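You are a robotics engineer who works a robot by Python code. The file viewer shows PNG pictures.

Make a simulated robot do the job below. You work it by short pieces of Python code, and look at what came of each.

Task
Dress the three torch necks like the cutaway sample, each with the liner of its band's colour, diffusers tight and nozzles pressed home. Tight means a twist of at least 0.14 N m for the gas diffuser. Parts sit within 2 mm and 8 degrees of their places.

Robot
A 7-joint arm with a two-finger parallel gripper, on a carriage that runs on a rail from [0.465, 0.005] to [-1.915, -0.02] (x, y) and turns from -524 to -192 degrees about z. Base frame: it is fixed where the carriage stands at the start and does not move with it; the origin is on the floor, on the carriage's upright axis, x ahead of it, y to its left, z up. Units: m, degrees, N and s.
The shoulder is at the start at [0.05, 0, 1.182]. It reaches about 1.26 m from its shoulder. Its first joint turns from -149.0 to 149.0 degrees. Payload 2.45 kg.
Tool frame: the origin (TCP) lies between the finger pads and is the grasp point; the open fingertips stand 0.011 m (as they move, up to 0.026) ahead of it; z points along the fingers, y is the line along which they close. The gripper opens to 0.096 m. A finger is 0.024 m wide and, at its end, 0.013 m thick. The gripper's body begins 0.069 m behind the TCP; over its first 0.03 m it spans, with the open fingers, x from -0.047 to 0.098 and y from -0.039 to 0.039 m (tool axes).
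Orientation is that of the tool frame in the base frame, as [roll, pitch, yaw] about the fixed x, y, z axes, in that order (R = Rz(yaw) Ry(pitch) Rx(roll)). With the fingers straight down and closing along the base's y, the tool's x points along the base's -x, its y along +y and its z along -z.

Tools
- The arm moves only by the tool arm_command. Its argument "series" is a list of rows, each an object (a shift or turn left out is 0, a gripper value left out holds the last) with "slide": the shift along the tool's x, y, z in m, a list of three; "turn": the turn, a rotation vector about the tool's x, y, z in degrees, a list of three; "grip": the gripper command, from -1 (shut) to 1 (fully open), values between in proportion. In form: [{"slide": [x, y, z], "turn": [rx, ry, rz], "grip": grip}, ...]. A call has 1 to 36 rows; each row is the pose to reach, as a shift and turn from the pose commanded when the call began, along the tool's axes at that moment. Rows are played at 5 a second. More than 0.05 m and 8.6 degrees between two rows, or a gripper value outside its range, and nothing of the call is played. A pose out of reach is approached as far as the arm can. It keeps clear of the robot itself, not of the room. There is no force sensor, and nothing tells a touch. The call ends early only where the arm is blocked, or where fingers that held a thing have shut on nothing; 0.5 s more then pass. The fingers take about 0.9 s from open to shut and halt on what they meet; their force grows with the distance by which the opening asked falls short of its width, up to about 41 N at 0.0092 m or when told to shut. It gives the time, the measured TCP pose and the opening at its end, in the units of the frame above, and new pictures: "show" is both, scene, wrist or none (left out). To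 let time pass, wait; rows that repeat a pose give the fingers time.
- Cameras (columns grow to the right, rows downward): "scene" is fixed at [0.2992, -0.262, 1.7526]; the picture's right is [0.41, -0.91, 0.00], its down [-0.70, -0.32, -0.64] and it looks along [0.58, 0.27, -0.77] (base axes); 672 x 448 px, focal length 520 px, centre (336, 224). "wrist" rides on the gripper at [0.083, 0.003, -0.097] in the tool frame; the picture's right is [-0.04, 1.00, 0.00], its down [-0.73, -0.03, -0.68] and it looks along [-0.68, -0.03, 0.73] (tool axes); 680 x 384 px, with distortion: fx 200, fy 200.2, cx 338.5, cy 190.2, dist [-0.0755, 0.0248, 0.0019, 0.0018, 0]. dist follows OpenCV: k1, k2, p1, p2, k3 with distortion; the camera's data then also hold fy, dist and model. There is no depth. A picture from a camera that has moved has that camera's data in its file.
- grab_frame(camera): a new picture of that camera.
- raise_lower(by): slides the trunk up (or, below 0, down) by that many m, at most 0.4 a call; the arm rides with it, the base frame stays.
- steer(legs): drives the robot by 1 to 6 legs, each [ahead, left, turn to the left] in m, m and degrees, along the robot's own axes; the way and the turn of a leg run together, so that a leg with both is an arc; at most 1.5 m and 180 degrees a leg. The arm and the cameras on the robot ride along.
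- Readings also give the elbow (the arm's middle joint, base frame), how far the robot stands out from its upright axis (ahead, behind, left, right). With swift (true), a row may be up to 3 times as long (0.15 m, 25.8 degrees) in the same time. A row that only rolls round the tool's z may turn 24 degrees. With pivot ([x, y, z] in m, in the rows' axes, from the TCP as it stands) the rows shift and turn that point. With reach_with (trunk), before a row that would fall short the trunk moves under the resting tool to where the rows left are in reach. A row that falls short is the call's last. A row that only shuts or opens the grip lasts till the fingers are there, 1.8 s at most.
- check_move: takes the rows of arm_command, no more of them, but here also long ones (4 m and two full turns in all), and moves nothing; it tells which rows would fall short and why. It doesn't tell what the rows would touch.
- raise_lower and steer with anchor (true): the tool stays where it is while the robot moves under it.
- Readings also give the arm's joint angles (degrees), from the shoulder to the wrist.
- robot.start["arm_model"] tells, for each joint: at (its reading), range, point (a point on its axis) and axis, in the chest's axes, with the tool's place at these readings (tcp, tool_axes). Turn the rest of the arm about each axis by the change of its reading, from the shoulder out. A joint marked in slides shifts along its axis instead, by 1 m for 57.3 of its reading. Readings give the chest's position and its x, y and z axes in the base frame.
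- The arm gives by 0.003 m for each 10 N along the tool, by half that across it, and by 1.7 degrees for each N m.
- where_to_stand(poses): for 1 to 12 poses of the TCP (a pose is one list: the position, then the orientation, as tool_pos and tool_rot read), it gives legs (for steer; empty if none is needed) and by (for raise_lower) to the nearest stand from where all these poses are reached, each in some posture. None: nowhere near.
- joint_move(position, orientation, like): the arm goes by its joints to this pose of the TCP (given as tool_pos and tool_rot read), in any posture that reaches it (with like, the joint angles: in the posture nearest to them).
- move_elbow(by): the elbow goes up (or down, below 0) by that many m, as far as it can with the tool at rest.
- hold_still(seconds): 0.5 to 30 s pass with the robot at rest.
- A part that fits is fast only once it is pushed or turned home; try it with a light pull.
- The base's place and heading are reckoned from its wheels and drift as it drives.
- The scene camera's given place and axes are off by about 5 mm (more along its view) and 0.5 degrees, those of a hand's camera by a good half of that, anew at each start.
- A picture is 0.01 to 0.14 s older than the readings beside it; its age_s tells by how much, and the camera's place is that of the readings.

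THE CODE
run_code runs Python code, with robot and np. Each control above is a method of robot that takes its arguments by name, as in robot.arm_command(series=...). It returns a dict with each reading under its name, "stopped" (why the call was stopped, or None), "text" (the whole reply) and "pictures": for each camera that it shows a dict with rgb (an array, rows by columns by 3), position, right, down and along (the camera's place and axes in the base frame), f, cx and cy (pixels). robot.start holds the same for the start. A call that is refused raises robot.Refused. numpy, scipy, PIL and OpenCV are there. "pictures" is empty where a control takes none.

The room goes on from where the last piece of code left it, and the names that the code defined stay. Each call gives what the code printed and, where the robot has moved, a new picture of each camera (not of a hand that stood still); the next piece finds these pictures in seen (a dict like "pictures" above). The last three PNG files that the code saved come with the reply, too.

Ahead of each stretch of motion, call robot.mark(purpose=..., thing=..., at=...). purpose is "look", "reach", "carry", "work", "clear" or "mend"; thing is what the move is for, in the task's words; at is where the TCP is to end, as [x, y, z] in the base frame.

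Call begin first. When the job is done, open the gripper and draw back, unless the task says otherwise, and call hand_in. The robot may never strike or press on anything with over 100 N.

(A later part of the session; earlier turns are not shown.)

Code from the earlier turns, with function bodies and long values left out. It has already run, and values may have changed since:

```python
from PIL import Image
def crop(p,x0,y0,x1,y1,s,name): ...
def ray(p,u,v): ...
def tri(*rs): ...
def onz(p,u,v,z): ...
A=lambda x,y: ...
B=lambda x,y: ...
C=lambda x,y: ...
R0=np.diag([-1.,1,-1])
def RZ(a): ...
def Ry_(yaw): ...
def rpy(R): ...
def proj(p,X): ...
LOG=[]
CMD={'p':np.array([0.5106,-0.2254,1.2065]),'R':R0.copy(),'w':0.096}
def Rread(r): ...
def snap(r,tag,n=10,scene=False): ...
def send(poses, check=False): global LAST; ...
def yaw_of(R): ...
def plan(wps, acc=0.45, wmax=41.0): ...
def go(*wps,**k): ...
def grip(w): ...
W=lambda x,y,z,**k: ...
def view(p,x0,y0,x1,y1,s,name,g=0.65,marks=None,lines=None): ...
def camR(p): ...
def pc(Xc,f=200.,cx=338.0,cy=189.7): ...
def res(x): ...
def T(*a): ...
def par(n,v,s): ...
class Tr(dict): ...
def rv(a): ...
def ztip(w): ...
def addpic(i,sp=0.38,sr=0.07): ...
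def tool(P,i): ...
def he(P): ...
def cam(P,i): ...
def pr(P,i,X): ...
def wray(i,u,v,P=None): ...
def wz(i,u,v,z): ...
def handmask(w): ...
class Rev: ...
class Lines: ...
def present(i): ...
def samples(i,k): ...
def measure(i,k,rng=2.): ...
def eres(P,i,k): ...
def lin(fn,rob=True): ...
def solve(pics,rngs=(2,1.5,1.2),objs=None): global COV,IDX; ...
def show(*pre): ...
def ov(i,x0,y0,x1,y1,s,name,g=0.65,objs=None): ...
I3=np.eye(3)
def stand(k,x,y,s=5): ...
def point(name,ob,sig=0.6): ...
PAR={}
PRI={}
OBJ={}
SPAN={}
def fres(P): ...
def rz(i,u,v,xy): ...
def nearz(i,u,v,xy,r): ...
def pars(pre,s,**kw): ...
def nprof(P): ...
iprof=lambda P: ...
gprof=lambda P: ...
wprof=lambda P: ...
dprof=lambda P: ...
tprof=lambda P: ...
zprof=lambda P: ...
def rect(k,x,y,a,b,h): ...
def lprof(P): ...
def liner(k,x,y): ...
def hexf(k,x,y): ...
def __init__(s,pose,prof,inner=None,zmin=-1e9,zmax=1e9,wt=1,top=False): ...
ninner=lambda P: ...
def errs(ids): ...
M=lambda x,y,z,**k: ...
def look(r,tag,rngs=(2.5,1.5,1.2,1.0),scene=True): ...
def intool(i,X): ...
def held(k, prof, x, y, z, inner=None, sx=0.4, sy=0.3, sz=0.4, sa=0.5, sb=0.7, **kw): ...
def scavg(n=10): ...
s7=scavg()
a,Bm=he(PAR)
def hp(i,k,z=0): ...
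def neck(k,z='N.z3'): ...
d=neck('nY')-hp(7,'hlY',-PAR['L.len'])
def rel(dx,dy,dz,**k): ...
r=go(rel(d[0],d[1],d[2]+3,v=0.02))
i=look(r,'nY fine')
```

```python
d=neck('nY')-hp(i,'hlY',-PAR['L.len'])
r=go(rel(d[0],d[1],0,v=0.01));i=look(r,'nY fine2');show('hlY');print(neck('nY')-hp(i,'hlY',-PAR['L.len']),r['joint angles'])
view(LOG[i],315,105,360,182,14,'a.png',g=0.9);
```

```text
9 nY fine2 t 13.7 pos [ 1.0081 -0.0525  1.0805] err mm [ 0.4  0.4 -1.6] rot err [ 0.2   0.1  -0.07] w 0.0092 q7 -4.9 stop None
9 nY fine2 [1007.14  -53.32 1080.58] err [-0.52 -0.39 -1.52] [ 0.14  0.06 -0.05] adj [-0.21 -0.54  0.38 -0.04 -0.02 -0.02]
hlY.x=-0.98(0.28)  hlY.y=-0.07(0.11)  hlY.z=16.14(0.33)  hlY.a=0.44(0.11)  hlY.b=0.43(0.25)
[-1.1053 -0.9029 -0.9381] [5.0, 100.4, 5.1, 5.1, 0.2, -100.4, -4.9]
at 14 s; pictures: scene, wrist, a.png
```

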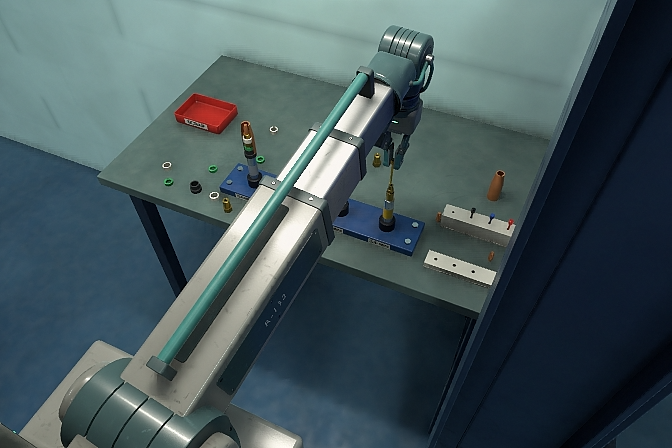

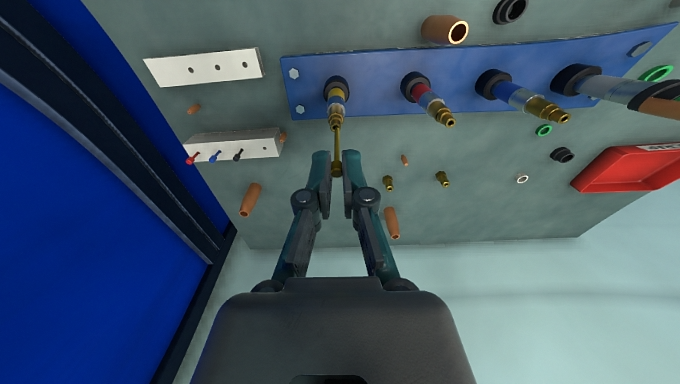

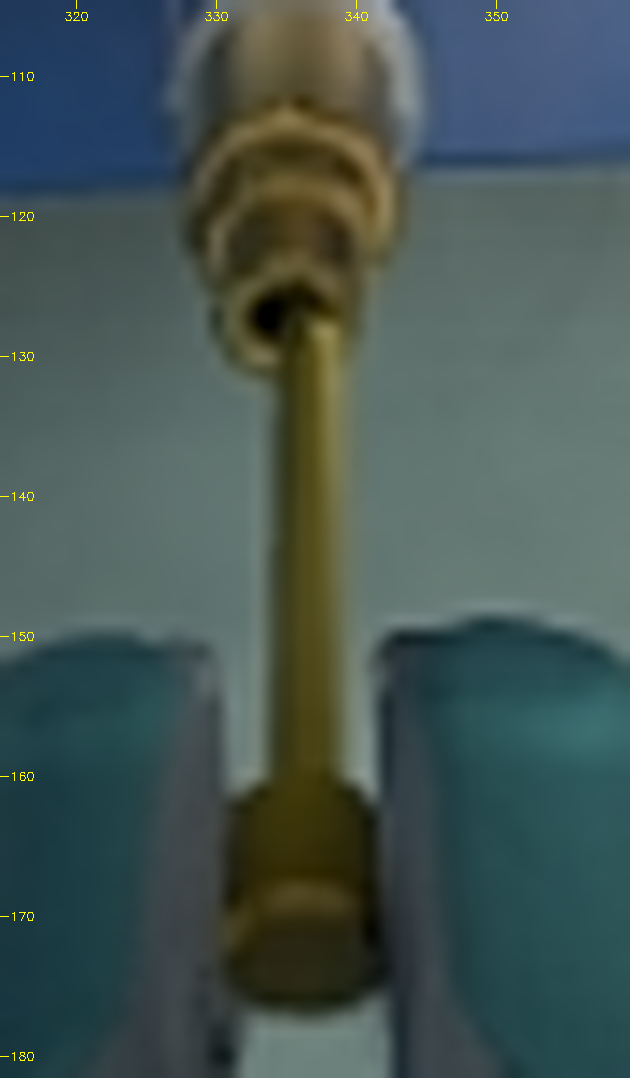

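```python
r=robot.hold_still(seconds=1.0);i=look(r,'nY settle');print(neck('nY')-hp(i,'hlY',-PAR['L.len']),r['joint angles'])
```

```text
10 nY settle t 14.7 pos [ 1.008  -0.0525  1.0805] err mm [ 0.3  0.4 -1.6] rot err [ 0.2   0.1  -0.07] w 0.0092 q7 -4.9 stop None
10 nY settle [1006.97  -53.35 1080.59] err [-0.69 -0.42 -1.52] [ 0.14  0.06 -0.04] adj [-0.28 -0.57  0.34 -0.03 -0.02 -0.01]
[-0.795  -0.7737 -1.0091] [5.0, 100.4, 5.1, 5.1, 0.2, -100.4, -4.9]
at 15 s; pictures: scene, wrist
```

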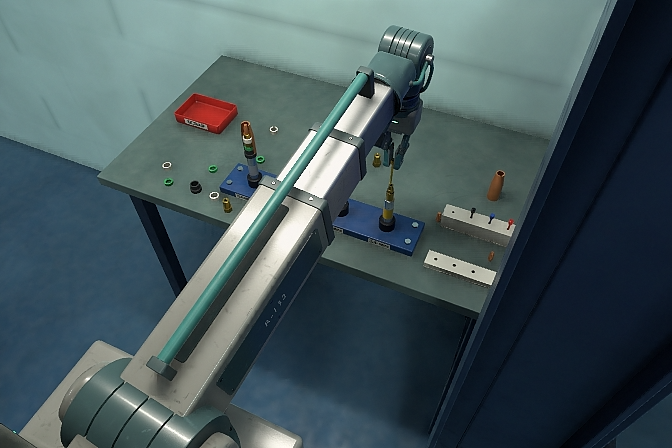

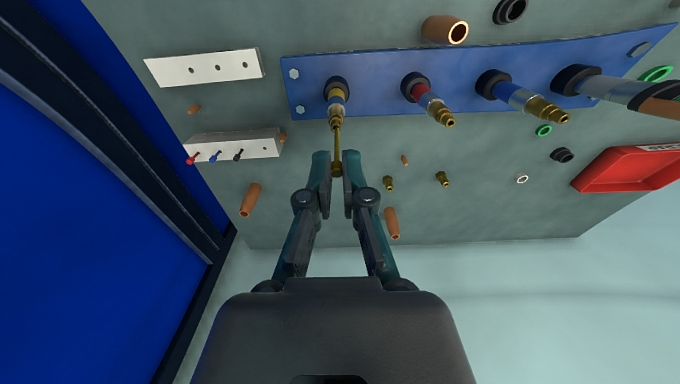

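```python
for ii in (6,10):
    for j in range(6): PRI[f'p{ii}_{j}']=(0,3 if j<3 else .3)
def lprof2(P): return [(P['L.r0'],-P['L.len']),(P['L.r0'],-P['L.len']+15),(P['L.r0'],-P['L.hh']),(P['L.r1'],-P['L.hh']),(P['L.r1'],0)]
OBJ['hlY'].prof=lprof2;OBJ['hlY'].zmin=-60
solve([7,8,9,10],(1,1));show('hlY','L.');d=neck('nY')-hp(i,'hlY',-PAR['L.len']);print(d)
r=go(rel(d[0],d[1],0,v=0.01));i=look(r,'nY fine3');show('hlY');print(neck('nY')-hp(i,'hlY',-PAR['L.len']),r['joint angles'])
a=view(LOG[i],315,105,360,182,14,None,g=0.9);b=ov(i,315,105,360,182,14,None,g=0.9);Image.fromarray(np.hstack([a,b])).save('a.png')
```

```text
hlY.x=-0.98(0.28)  hlY.y=0.08(0.11)  hlY.z=16.17(0.33)  hlY.a=0.88(0.11)  hlY.b=-0.55(0.64)
L.r0=1.95(0.02)  L.r1=4.44(0.02)  L.hh=9.45(0.11)  L.rh=2.80(1.00)  L.top=67.36(0.32)  L.len=67.00(0.30)
[-2.024  -0.3853 -1.0013]
11 nY fine3 t 15.5 pos [ 1.0063 -0.0545  1.079 ] err mm [ 0.7 -1.2 -3.1] rot err [ 0.2   0.1  -0.07] w 0.0092 q7 -5.0 stop None
11 nY fine3 [1005.27  -54.13 1079.45] err [-0.37 -0.81 -2.66] [ 0.14  0.04 -0.04] adj [-0.22  0.29  0.26 -0.05 -0.06 -0.01]
hlY.x=-0.96(0.28)  hlY.y=0.08(0.10)  hlY.z=16.17(0.33)  hlY.a=0.94(0.10)  hlY.b=-0.69(0.63)
[-0.5327  0.2991  0.1519] [5.1, 100.3, 5.1, 5.1, 0.2, -100.4, -5.0]
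at 16 s; pictures: scene, wrist, a.png
```

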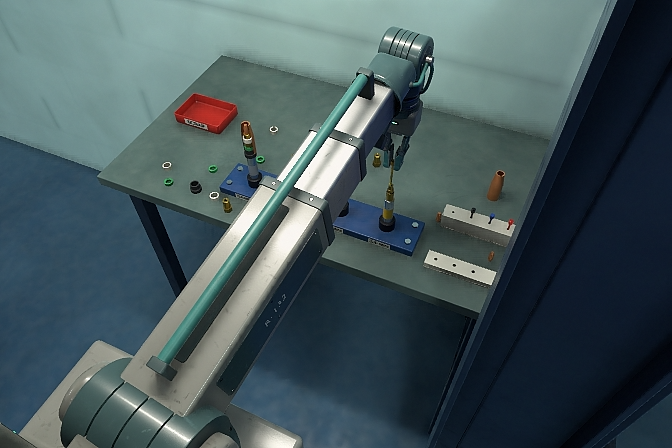

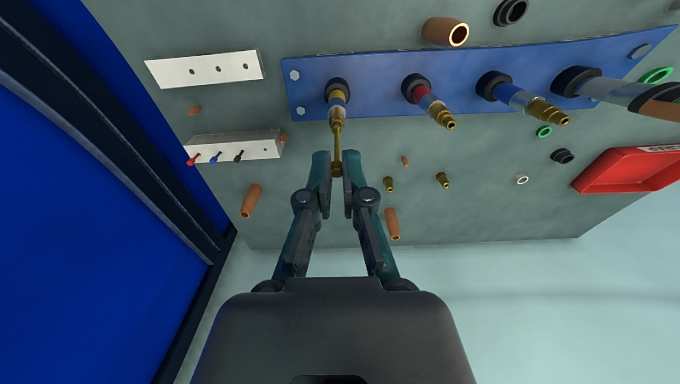

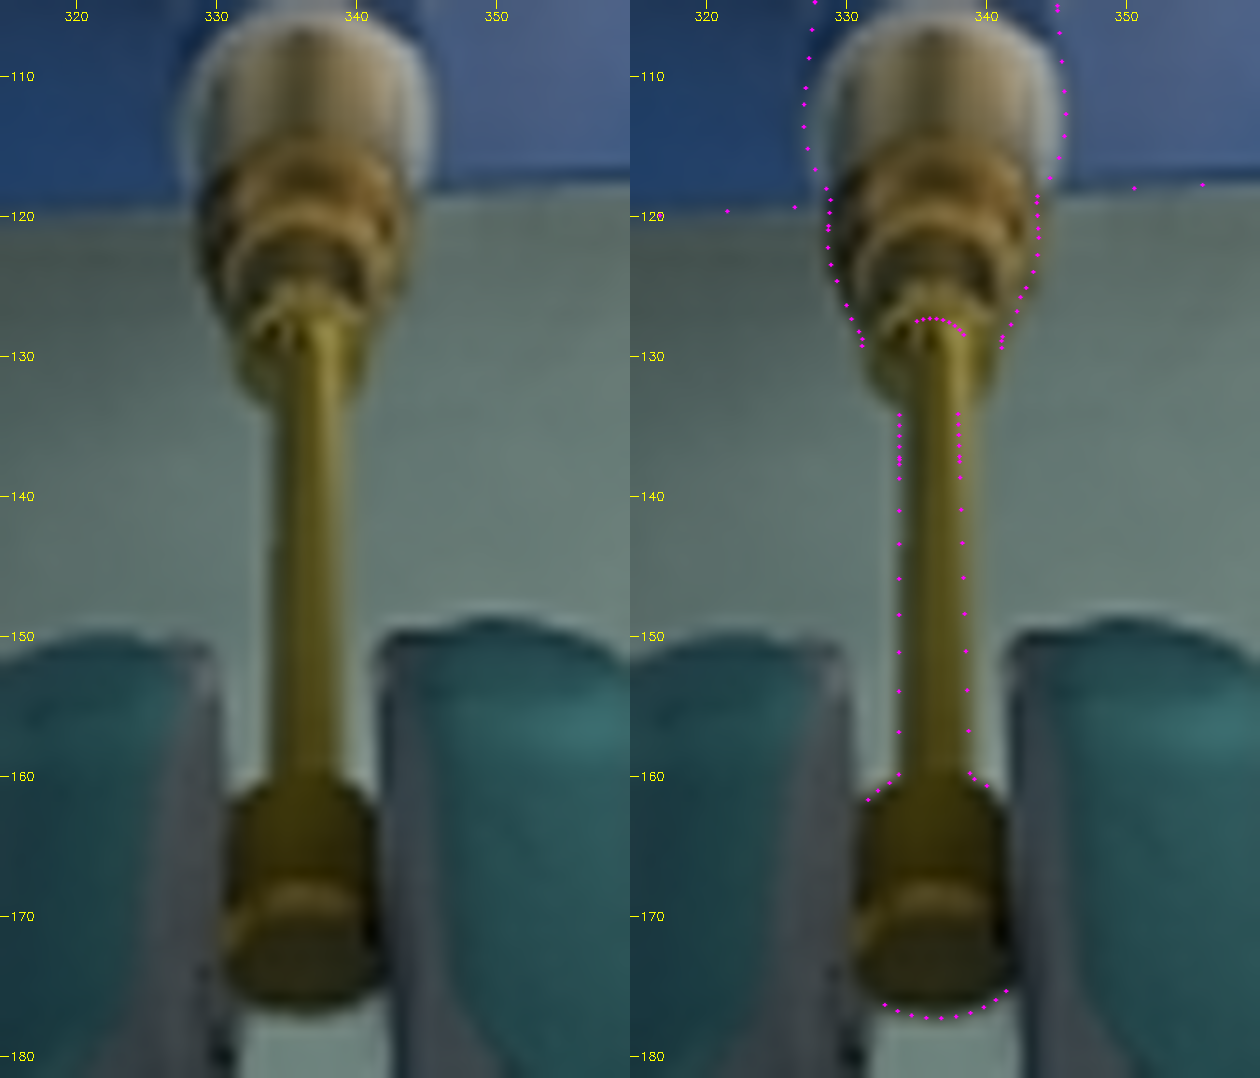

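```python
OBJ['hlY'].zmin=-12
for ii in range(7,12): solve([ii],(1,),objs=['hlY'])
r=go(rel(0.3,0,-5,v=0.015));i=look(r,'nY in5');show('hlY');print(neck('nY')-hp(i,'hlY',-PAR['L.len']),r['joint angles'],r['chest position'],r['trunk travel left (down, up)'])
a=view(LOG[i],315,105,360,182,14,None,g=0.9);b=view(LOG[i-1],315,105,360,182,14,None,g=0.9);Image.fromarray(np.hstack([b,a])).save('a.png')
```

```text
12 nY in5 t 16.5 pos [ 1.0041 -0.054   1.0769] err mm [-1.8 -0.7 -0.2] rot err [ 0.2   0.1  -0.07] w 0.0092 q7 -5.0 stop None
12 nY in5 [1004.99  -54.16 1076.98] err [-0.94 -0.84 -0.12] [ 0.15  0.05 -0.04] adj [ 0.76 -0.21 -0.11 -0.   -0.05 -0.02]
hlY.x=-1.00(0.28)  hlY.y=-0.04(0.12)  hlY.z=16.16(0.33)  hlY.a=0.02(0.48)  hlY.b=0.00(0.66)
[ 0.384  -0.603   2.6201] [5.1, 100.1, 5.1, 5.1, 0.2, -100.1, -5.0] [0.3311, 0.0047, 1.181] [-0.687, 0.023]
at 17 s; pictures: scene, wrist, a.png
```

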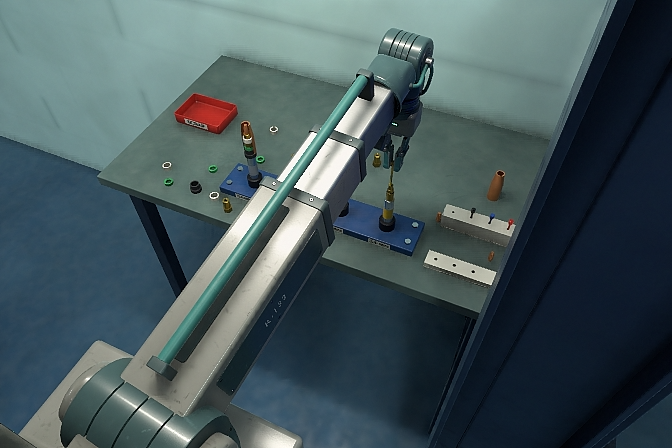

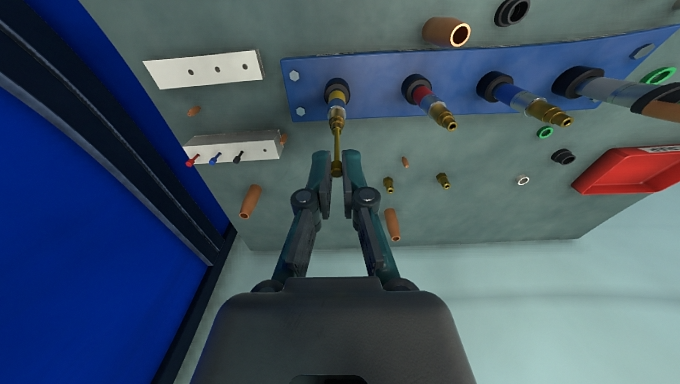

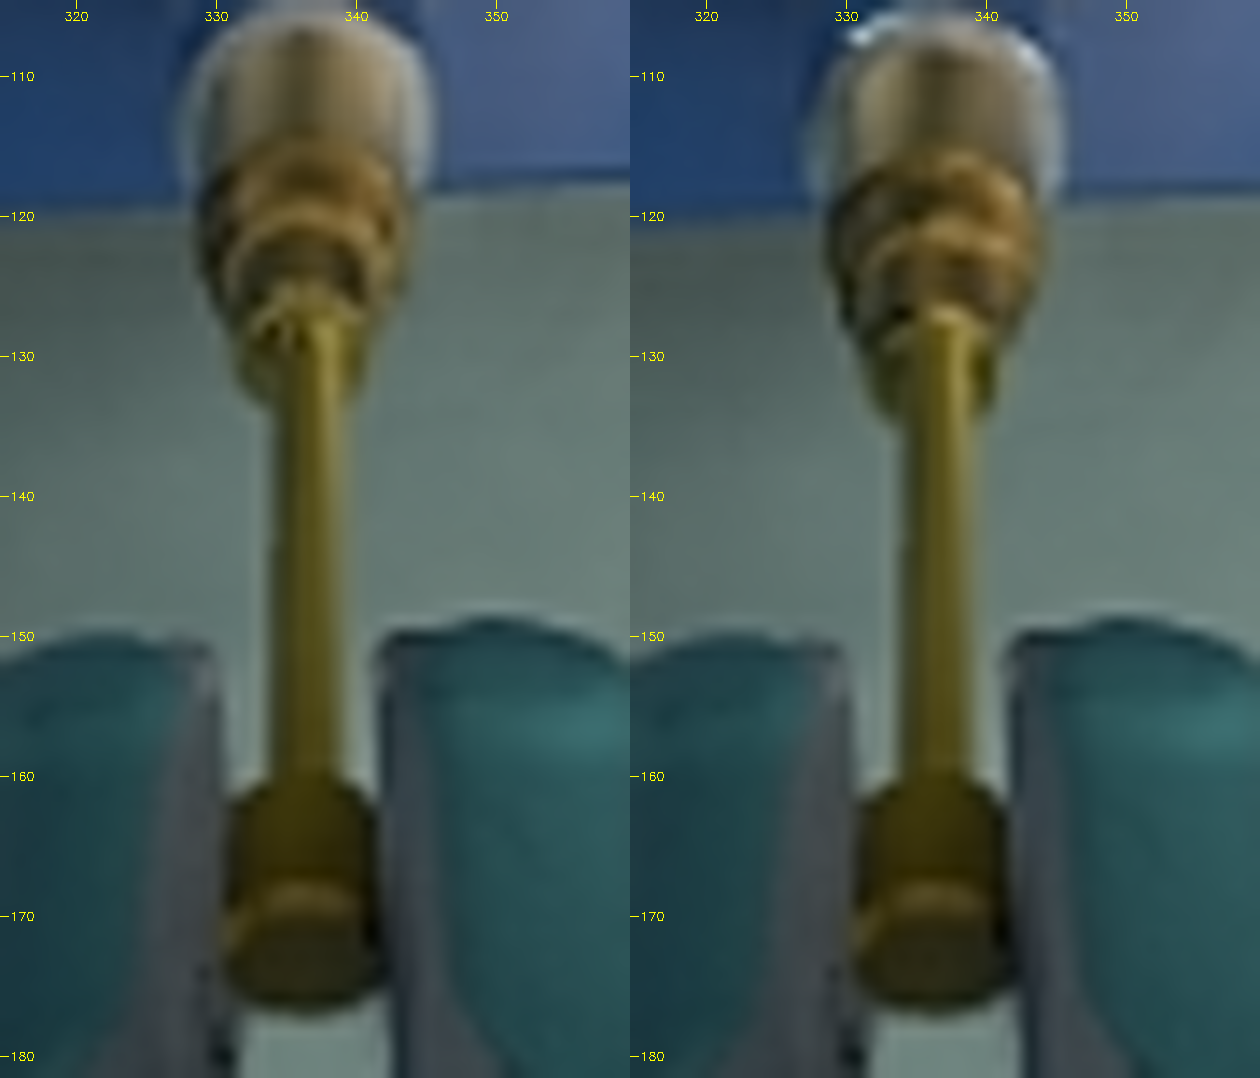

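```python
r=go(rel(0.3,-0.3,-4,v=0.015));i=look(r,'nY in9');show('hlY');print(neck('nY')-hp(i,'hlY',-PAR['L.len']),r['joint angles'],r['chest position'],r['trunk travel left (down, up)'])
a=view(LOG[i],315,105,360,182,14,None,g=0.9);b=view(LOG[i-1],315,105,360,182,14,None,g=0.9);Image.fromarray(np.hstack([b,a])).save('a.png')
```

```text
13 nY in9 t 17.1 pos [ 1.0043 -0.0537  1.0768] err mm [-1.9 -0.1  3.7] rot err [ 0.1   0.1  -0.07] w 0.0092 q7 -5.0 stop None
13 nY in9 [1005.16  -53.86 1076.78] err [-1.08 -0.25  3.68] [ 0.1  -0.01 -0.03] adj [ 0.75 -0.16 -0.14  0.02 -0.07 -0.01]
hlY.x=-1.01(0.28)  hlY.y=-0.03(0.12)  hlY.z=16.15(0.33)  hlY.a=0.01(0.48)  hlY.b=-0.00(0.66)
[ 0.052  -0.8488  2.7634] [5.1, 100.0, 5.1, 5.1, 0.2, -100.0, -5.0] [0.3303, 0.0046, 1.1823] [-0.687, 0.023]
at 17 s; pictures: scene, wrist, a.png
```

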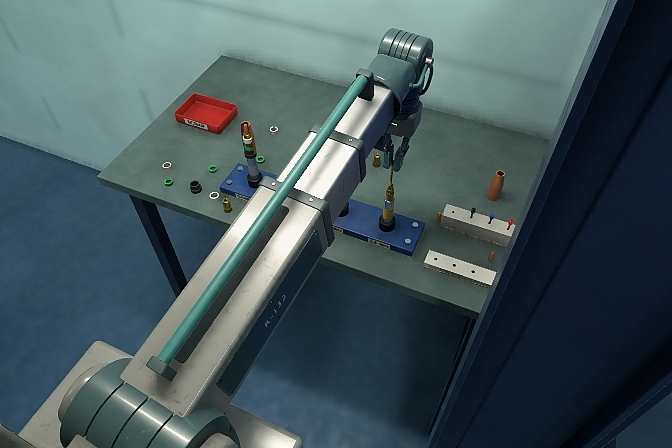

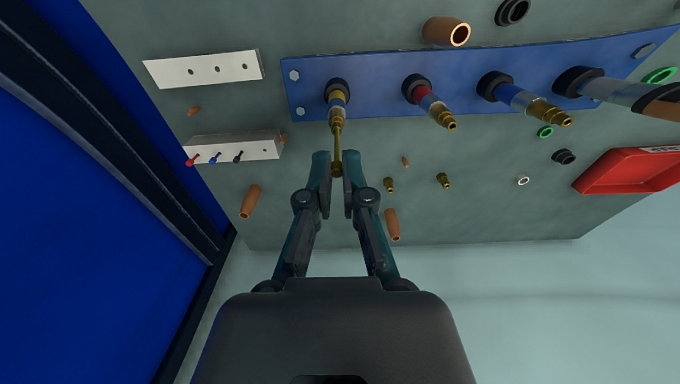

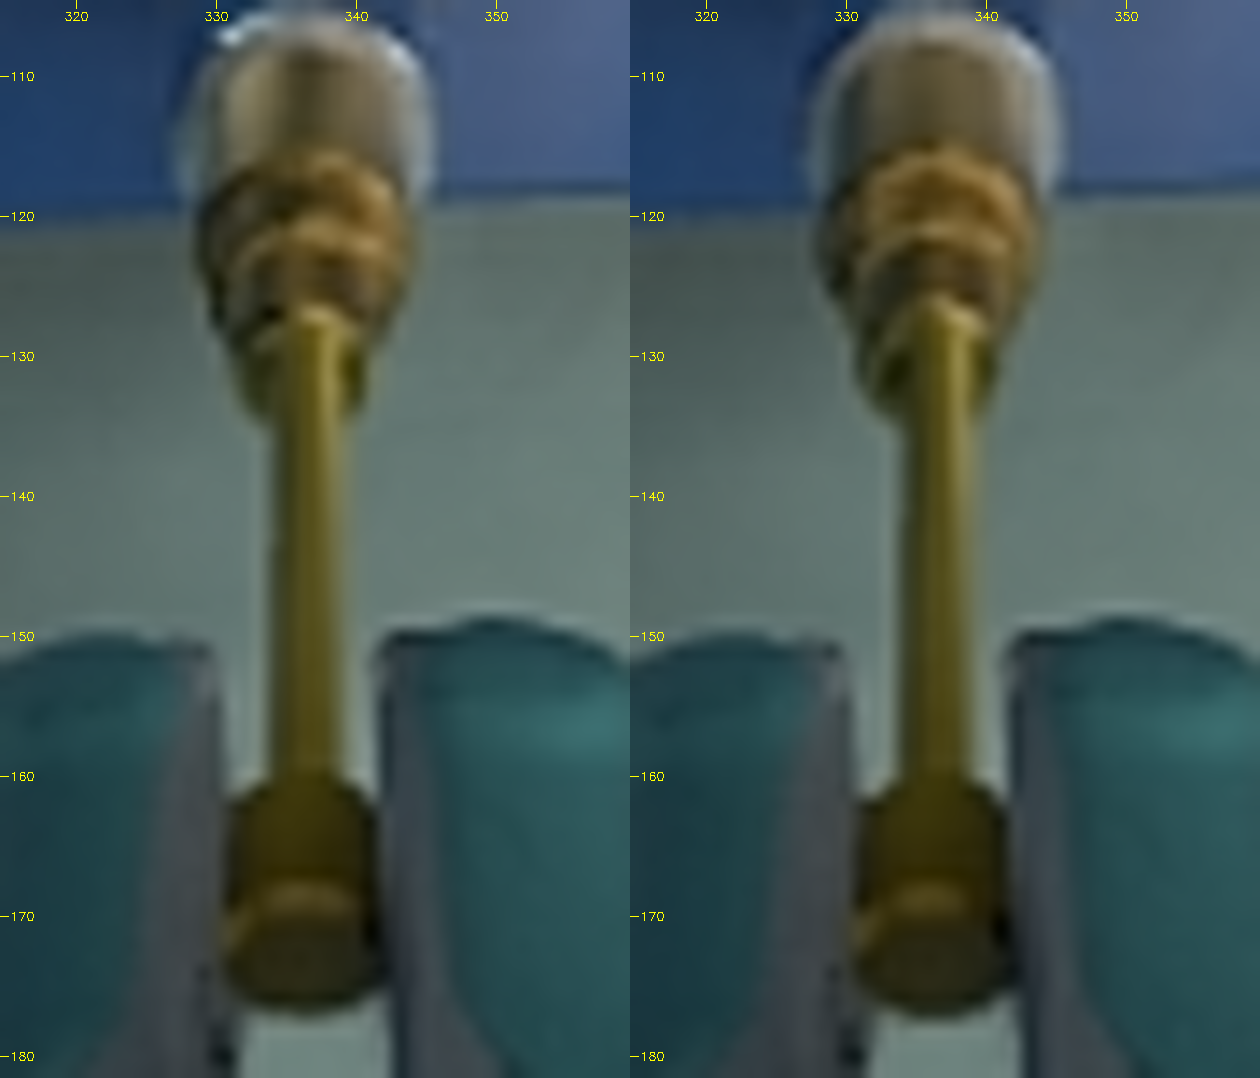

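```python
def go(*wps,tail=0,**k):
    ps=plan(wps,**k)
    if tail:
        prev=ps[-2][0] if len(ps)>1 else CMD['p'];e,R,w=ps[-1];d=prev-e;n=np.linalg.norm(d)
        d=d/max(n,1e-9)*min(n*0.4,0.003)
        ps=ps[:-1]+[(e+d*((tail-j)/tail)**2,R,w) for j in range(tail+1)]
    while ps:
        r=send(ps[:36]);ps=ps[36:]
        if r['stopped']: raise RuntimeError('stopped')
    return r
par('L.len',64.2,0.1);par('hlY.b',1.4,0.2)
for ii in range(7,14): solve([ii],(1,),objs=['hlY'])
print(neck('nY')-hp(13,'hlY',-PAR['L.len']))
robot.mark(purpose='mend',thing='yellow liner',at=[1.0068,-0.0542,1.078])
r=go(M(1006.4,-53.6,1080,v=0.03,r=0.001),M(1007.4,-53.5,1080.6,v=0.005),tail=2);i=look(r,'nY retry');print(neck('nY')-hp(i,'hlY',-PAR['L.len']),r['joint angles'])
a=view(LOG[i],315,105,360,182,14,'a.png',g=0.9)
```

```text
[ 1.3531 -0.8707  0.1442]
14 nY retry t 18.4 pos [ 1.0063 -0.0559  1.0796] err mm [-1.1 -2.4 -1. ] rot err [ 0.2   0.1  -0.07] w 0.0092 q7 -5.0 stop None
14 nY retry [1006.7   -54.6  1079.66] err [-0.7  -1.1  -0.94] [ 0.15  0.09 -0.03] adj [ 0.34  0.44 -0.3  -0.04  0.02 -0.04]
[-0.0864 -0.256  -2.7446] [5.1, 100.3, 5.1, 5.1, 0.2, -100.4, -5.0]
at 18 s; pictures: scene, wrist, a.png
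```

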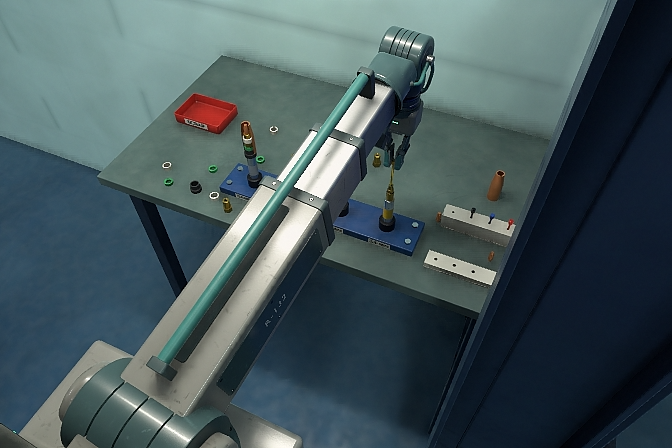

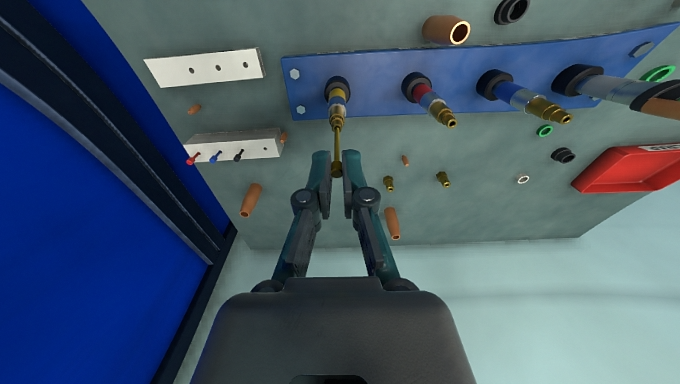

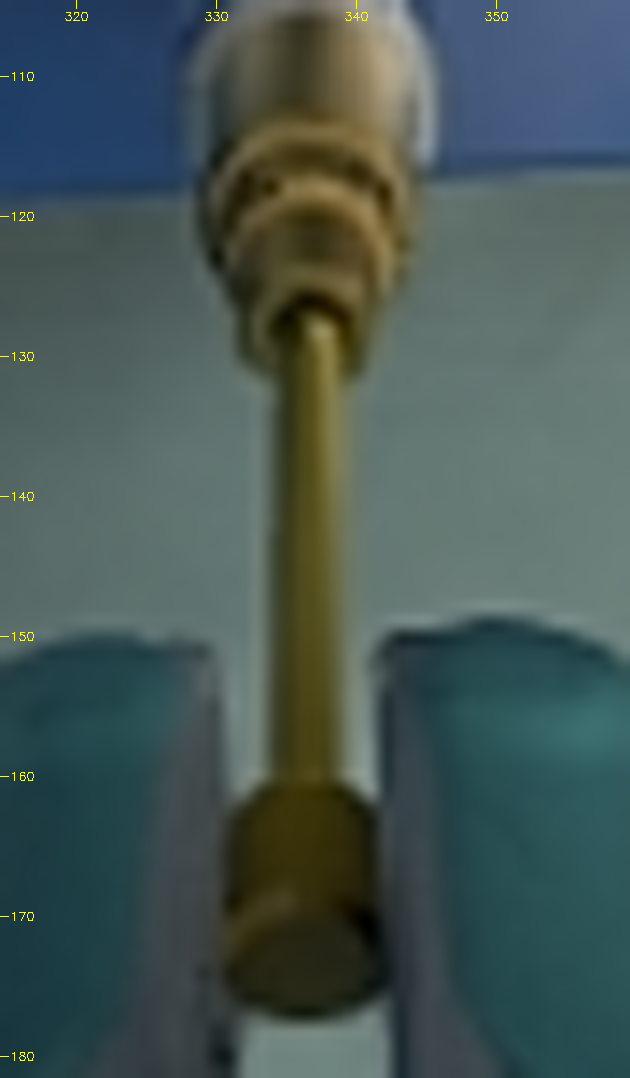

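```python
robot.mark(purpose='carry',thing='yellow liner',at=[1.0055,-0.0546,1.023])
r=go(rel(0.2,0,-7,v=0.015));i=look(r,'nY in');print(neck('nY')-hp(i,'hlY',-PAR['L.len']),r['joint angles'])
a=view(LOG[i],315,105,360,182,14,'a.png',g=0.9)
```

```text
15 nY in t 19.4 pos [ 1.0076 -0.0534  1.0736] err mm [0.  0.1 0. ] rot err [ 0.1   0.1  -0.07] w 0.0092 q7 -4.9 stop None
15 nY in [1007.06  -53.66 1072.49] err [-0.54 -0.16 -1.11] [ 0.04  0.05 -0.04] adj [-0.52 -0.16 -0.14 -0.02  0.    0.03]
[-0.4538 -1.0463  4.384 ] [5.0, 99.7, 5.1, 5.1, 0.1, -99.7, -4.9]
at 19 s; pictures: scene, wrist, a.png
```

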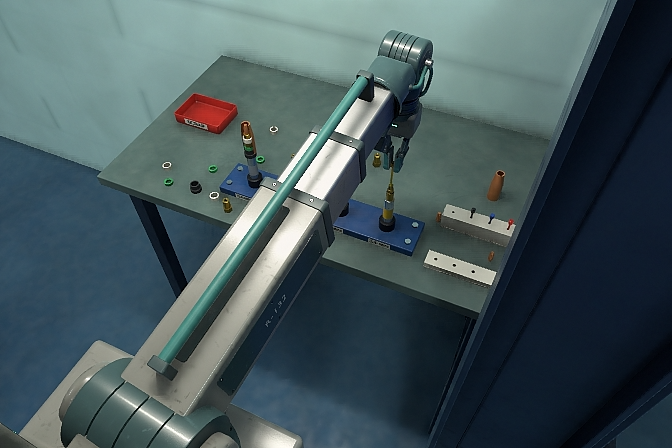

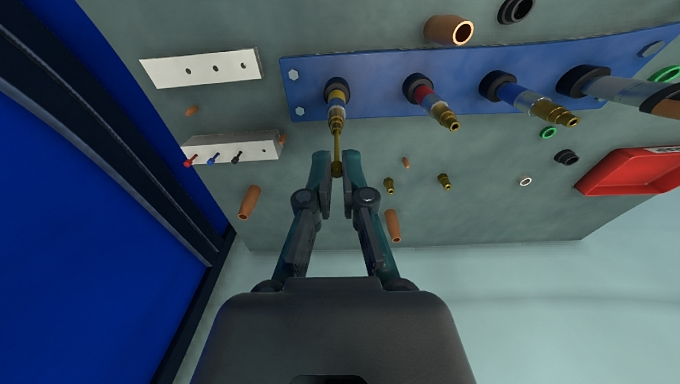

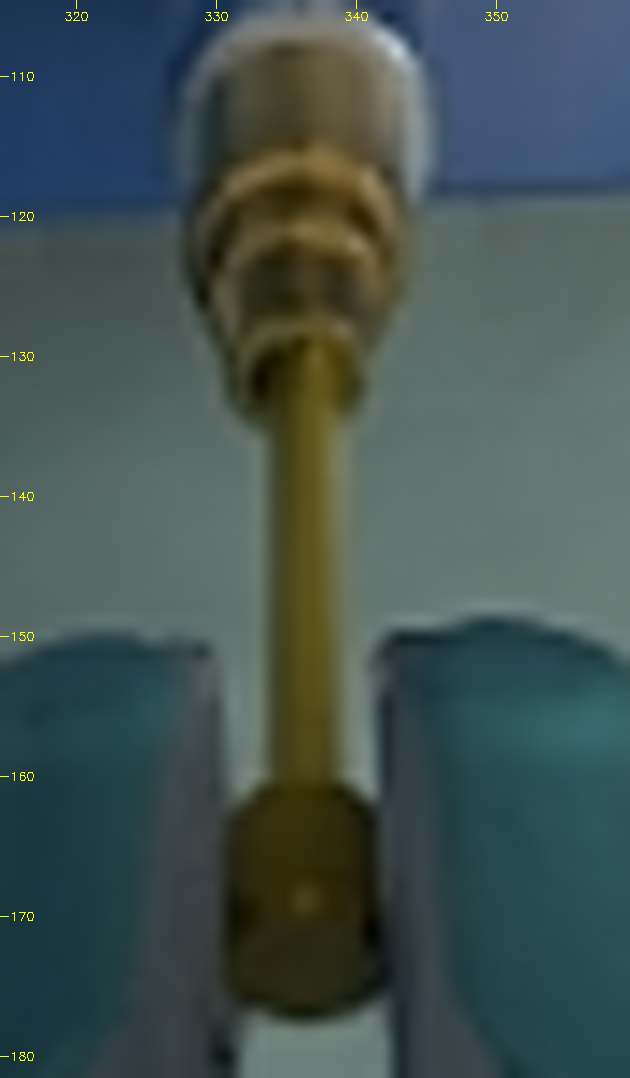

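```python
r=go(M(1006.0,-54.0,1050,v=0.05,r=0.01),M(1005.9,-54.0,1022.7,v=0.04));i=look(r,'nY seated');show('hlY');print(neck('nY')-hp(i,'hlY',-PAR['L.hh']),r['joint angles'])
a=view(LOG[i],305,105,370,190,12,'a.png',g=0.8)
```

```text
16 nY seated t 21.1 pos [ 1.0073 -0.0546  1.0247] err mm [ 1.4 -0.6  2. ] rot err [ 0.1  -0.   -0.07] w 0.0092 q7 -5.0 stop None
16 nY seated [1005.49  -54.   1024.91] err [-0.41  0.    2.21] [ 0.11 -0.04 -0.03] adj [-0.3  -0.13  0.24 -0.02 -0.02 -0.  ]
hlY.x=-1.14(0.27)  hlY.y=-0.03(0.11)  hlY.z=16.11(0.33)  hlY.a=0.02(0.48)  hlY.b=1.39(0.20)
[-0.2272 -0.6509 -2.8888] [5.1, 95.4, 4.9, 4.9, 0.1, -95.3, -5.0]
at 21 s; pictures: scene, wrist, a.png
```

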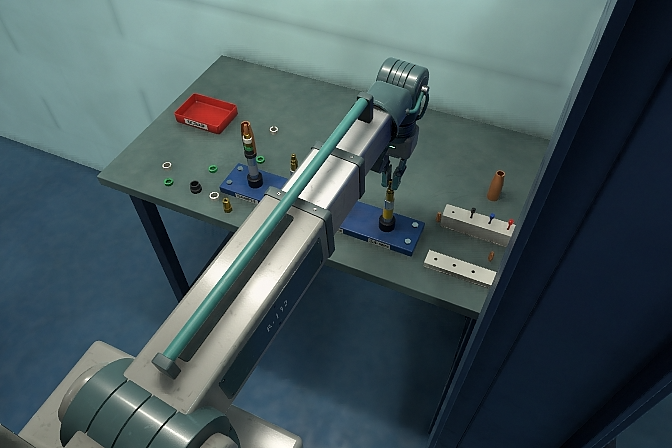

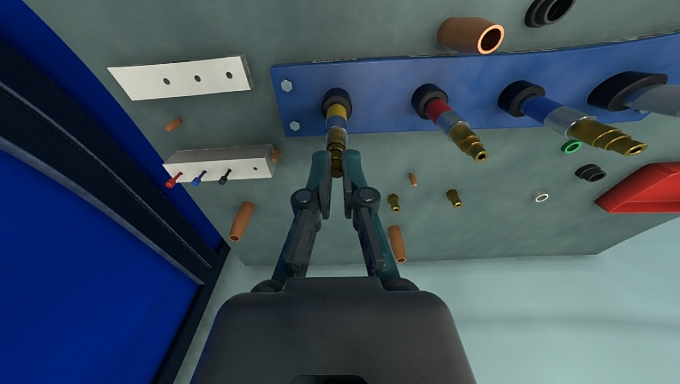

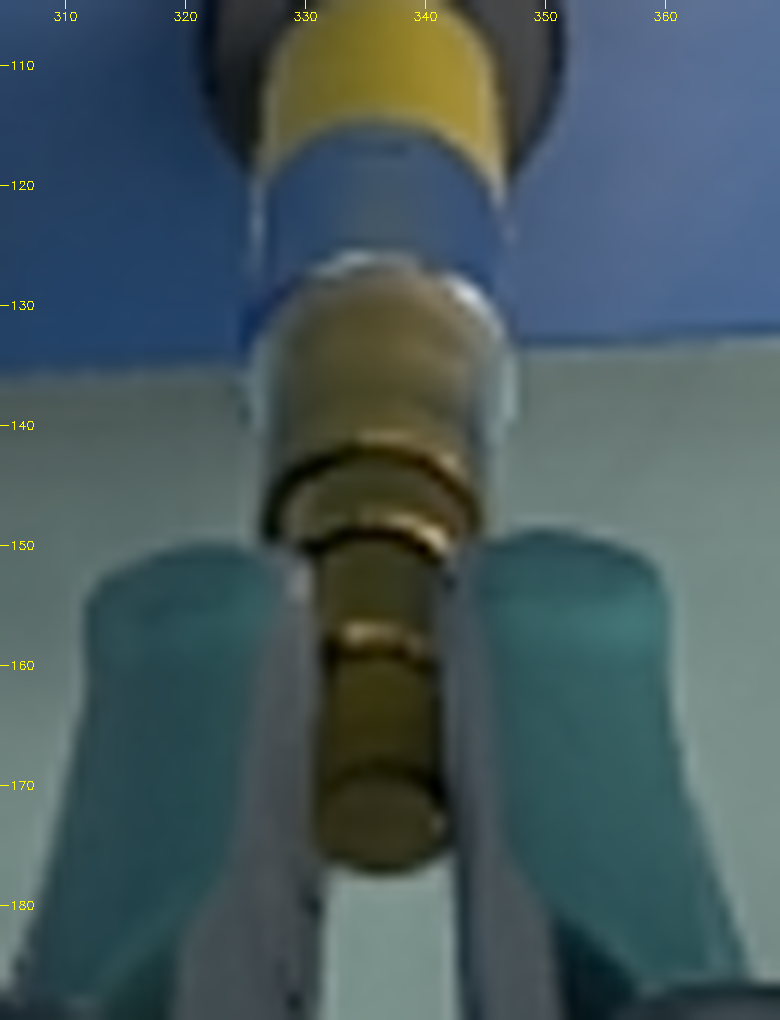

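```python
r=go(rel(0,-0.3,-3,v=0.02));i=look(r,'nY seated2');show('hlY');print(neck('nY')-hp(i,'hlY',-PAR['L.hh']),r['joint angles'])
a=view(LOG[i],305,105,370,190,12,'a.png',g=0.8)
```

```text
17 nY seated2 t 21.6 pos [ 1.0073 -0.0546  1.0247] err mm [ 1.4 -0.3  5. ] rot err [ 0.1  -0.3   0.03] w 0.0092 q7 -5.0 stop None
17 nY seated2 [1005.46  -53.95 1024.86] err [-0.44  0.35  5.16] [ 0.05 -0.15 -0.02] adj [-0.4  -0.2   0.09 -0.05  0.06 -0.05]
hlY.x=-1.13(0.27)  hlY.y=-0.03(0.11)  hlY.z=16.09(0.33)  hlY.a=0.04(0.47)  hlY.b=1.39(0.20)
[-0.1664 -0.6424 -2.9182] [5.0, 95.4, 4.9, 4.9, 0.1, -95.2, -5.0]
at 22 s; pictures: scene, wrist, a.png
```

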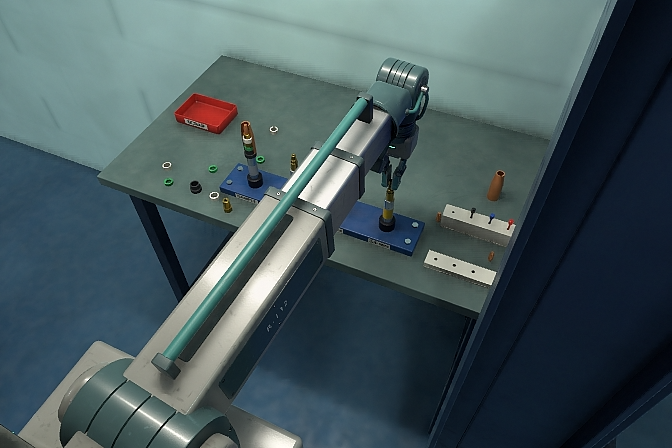

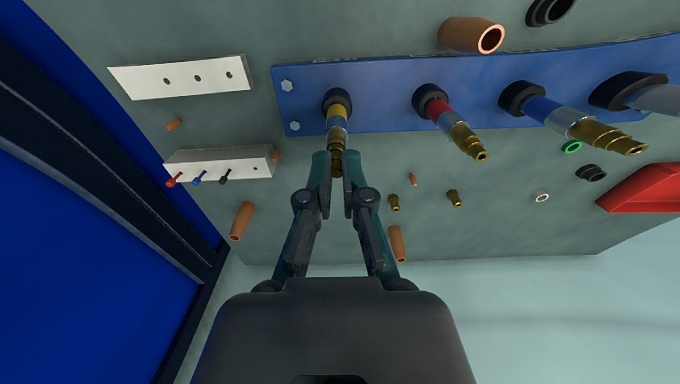

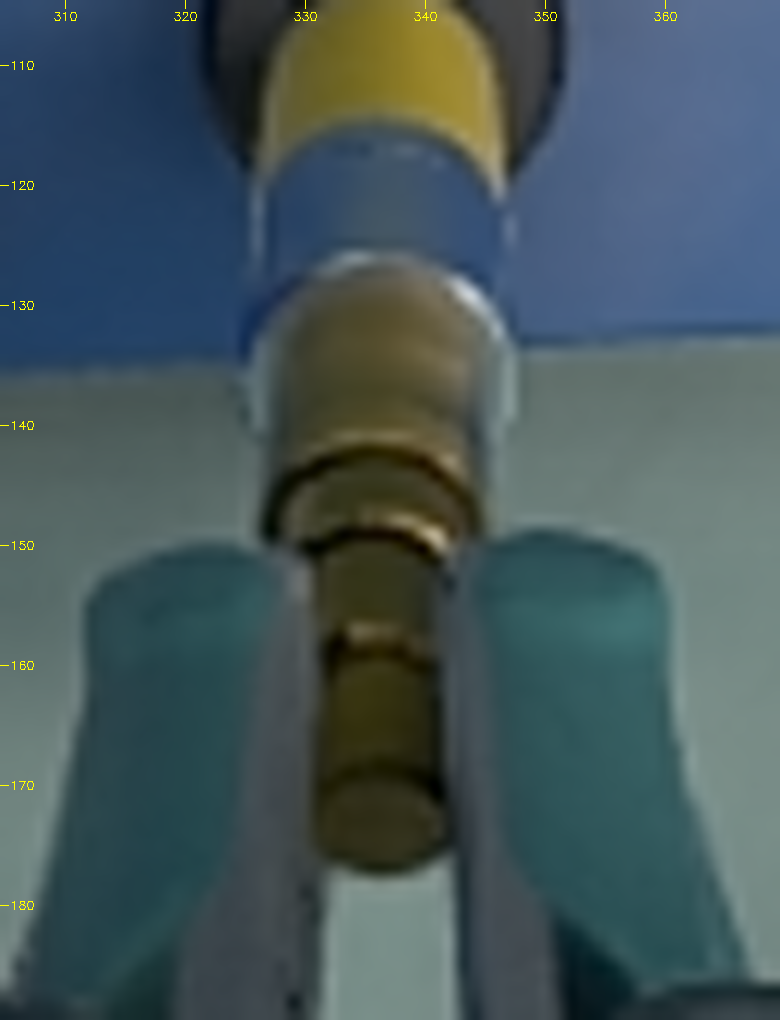

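```python
robot.mark(purpose='clear',thing='yellow liner',at=[1.0055,-0.0543,1.028])
r=send([(CMD['p']+[0,0,0.004],R0,0.006),(CMD['p']+[0,0,0.0055],R0,0.021),(CMD['p']+[0,0,0.008],R0,0.021)])
SPAN['hlY']=(7,17)
def onneck(k,n,prof,z,inner=None,sz=1.5,sxy=0.3,**kw):
    par(k+'.x',0,sxy);par(k+'.y',0,sxy);par(k+'.z',z,sz)
    OBJ[k]=Rev(lambda P,i:(np.array([P[n+'.x']+P[k+'.x'],P[n+'.y']+P[k+'.y'],P['zt']+P[k+'.z']]),I3),prof,inner,**kw);SPAN[k]=(len(LOG),1e9)
hprof=lambda P:[(P['L.r1'],-P['L.hh']),(P['L.r1'],0)]
onneck('slY','nY',hprof,160,top=True)
i=look(r,'rel linY');show('slY','N.')
a=view(LOG[i],305,105,370,190,10,None,g=0.8);b=ov(i,305,105,370,190,10,None,g=0.8);Image.fromarray(np.hstack([a,b])).save('a.png')
Image.fromarray(np.hstack([view(LOG[k],0,0,300,384,2,None,g=0.5) for k in (2,5)])).save('b.png')
view(LOG[16],550,105,660,170,12,'c.png',g=0.8,marks=samples(16,'nB')[1]);
```

```text
18 rel linY t 22.6 pos [ 1.0064 -0.0541  1.0278] err mm [0.5 0.2 0.1] rot err [-0.  -0.3 -0.2] w 0.0209 q7 -5.1 stop None
18 rel linY [1005.92  -54.74 1026.79] err [ 0.02 -0.44 -0.91] [ 0.01 -0.18 -0.25] adj [-0.27 -0.58 -0.76 -0.01  0.08 -0.07]
slY.x=-0.36(0.28)  slY.y=0.18(0.07)  slY.z=158.85(0.45)
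N.rc=17.82(0.03)  N.rb=10.48(0.02)  N.r1=7.81(0.02)  N.r2=6.39(0.03)  N.r3=4.82(0.03)  N.ri=2.58(0.02)  N.zp=19.69(0.15)  N.zc=42.62(0.16)  N.b0=53.91(0.17)  N.b1=84.30(0.18)  N.zs=107.72(0.22)  N.z1=130.78(0.23)  N.z2=138.26(0.24)  N.z3=148.91(0.23)
at 23 s; pictures: scene, wrist, a.png, b.png, c.png
```

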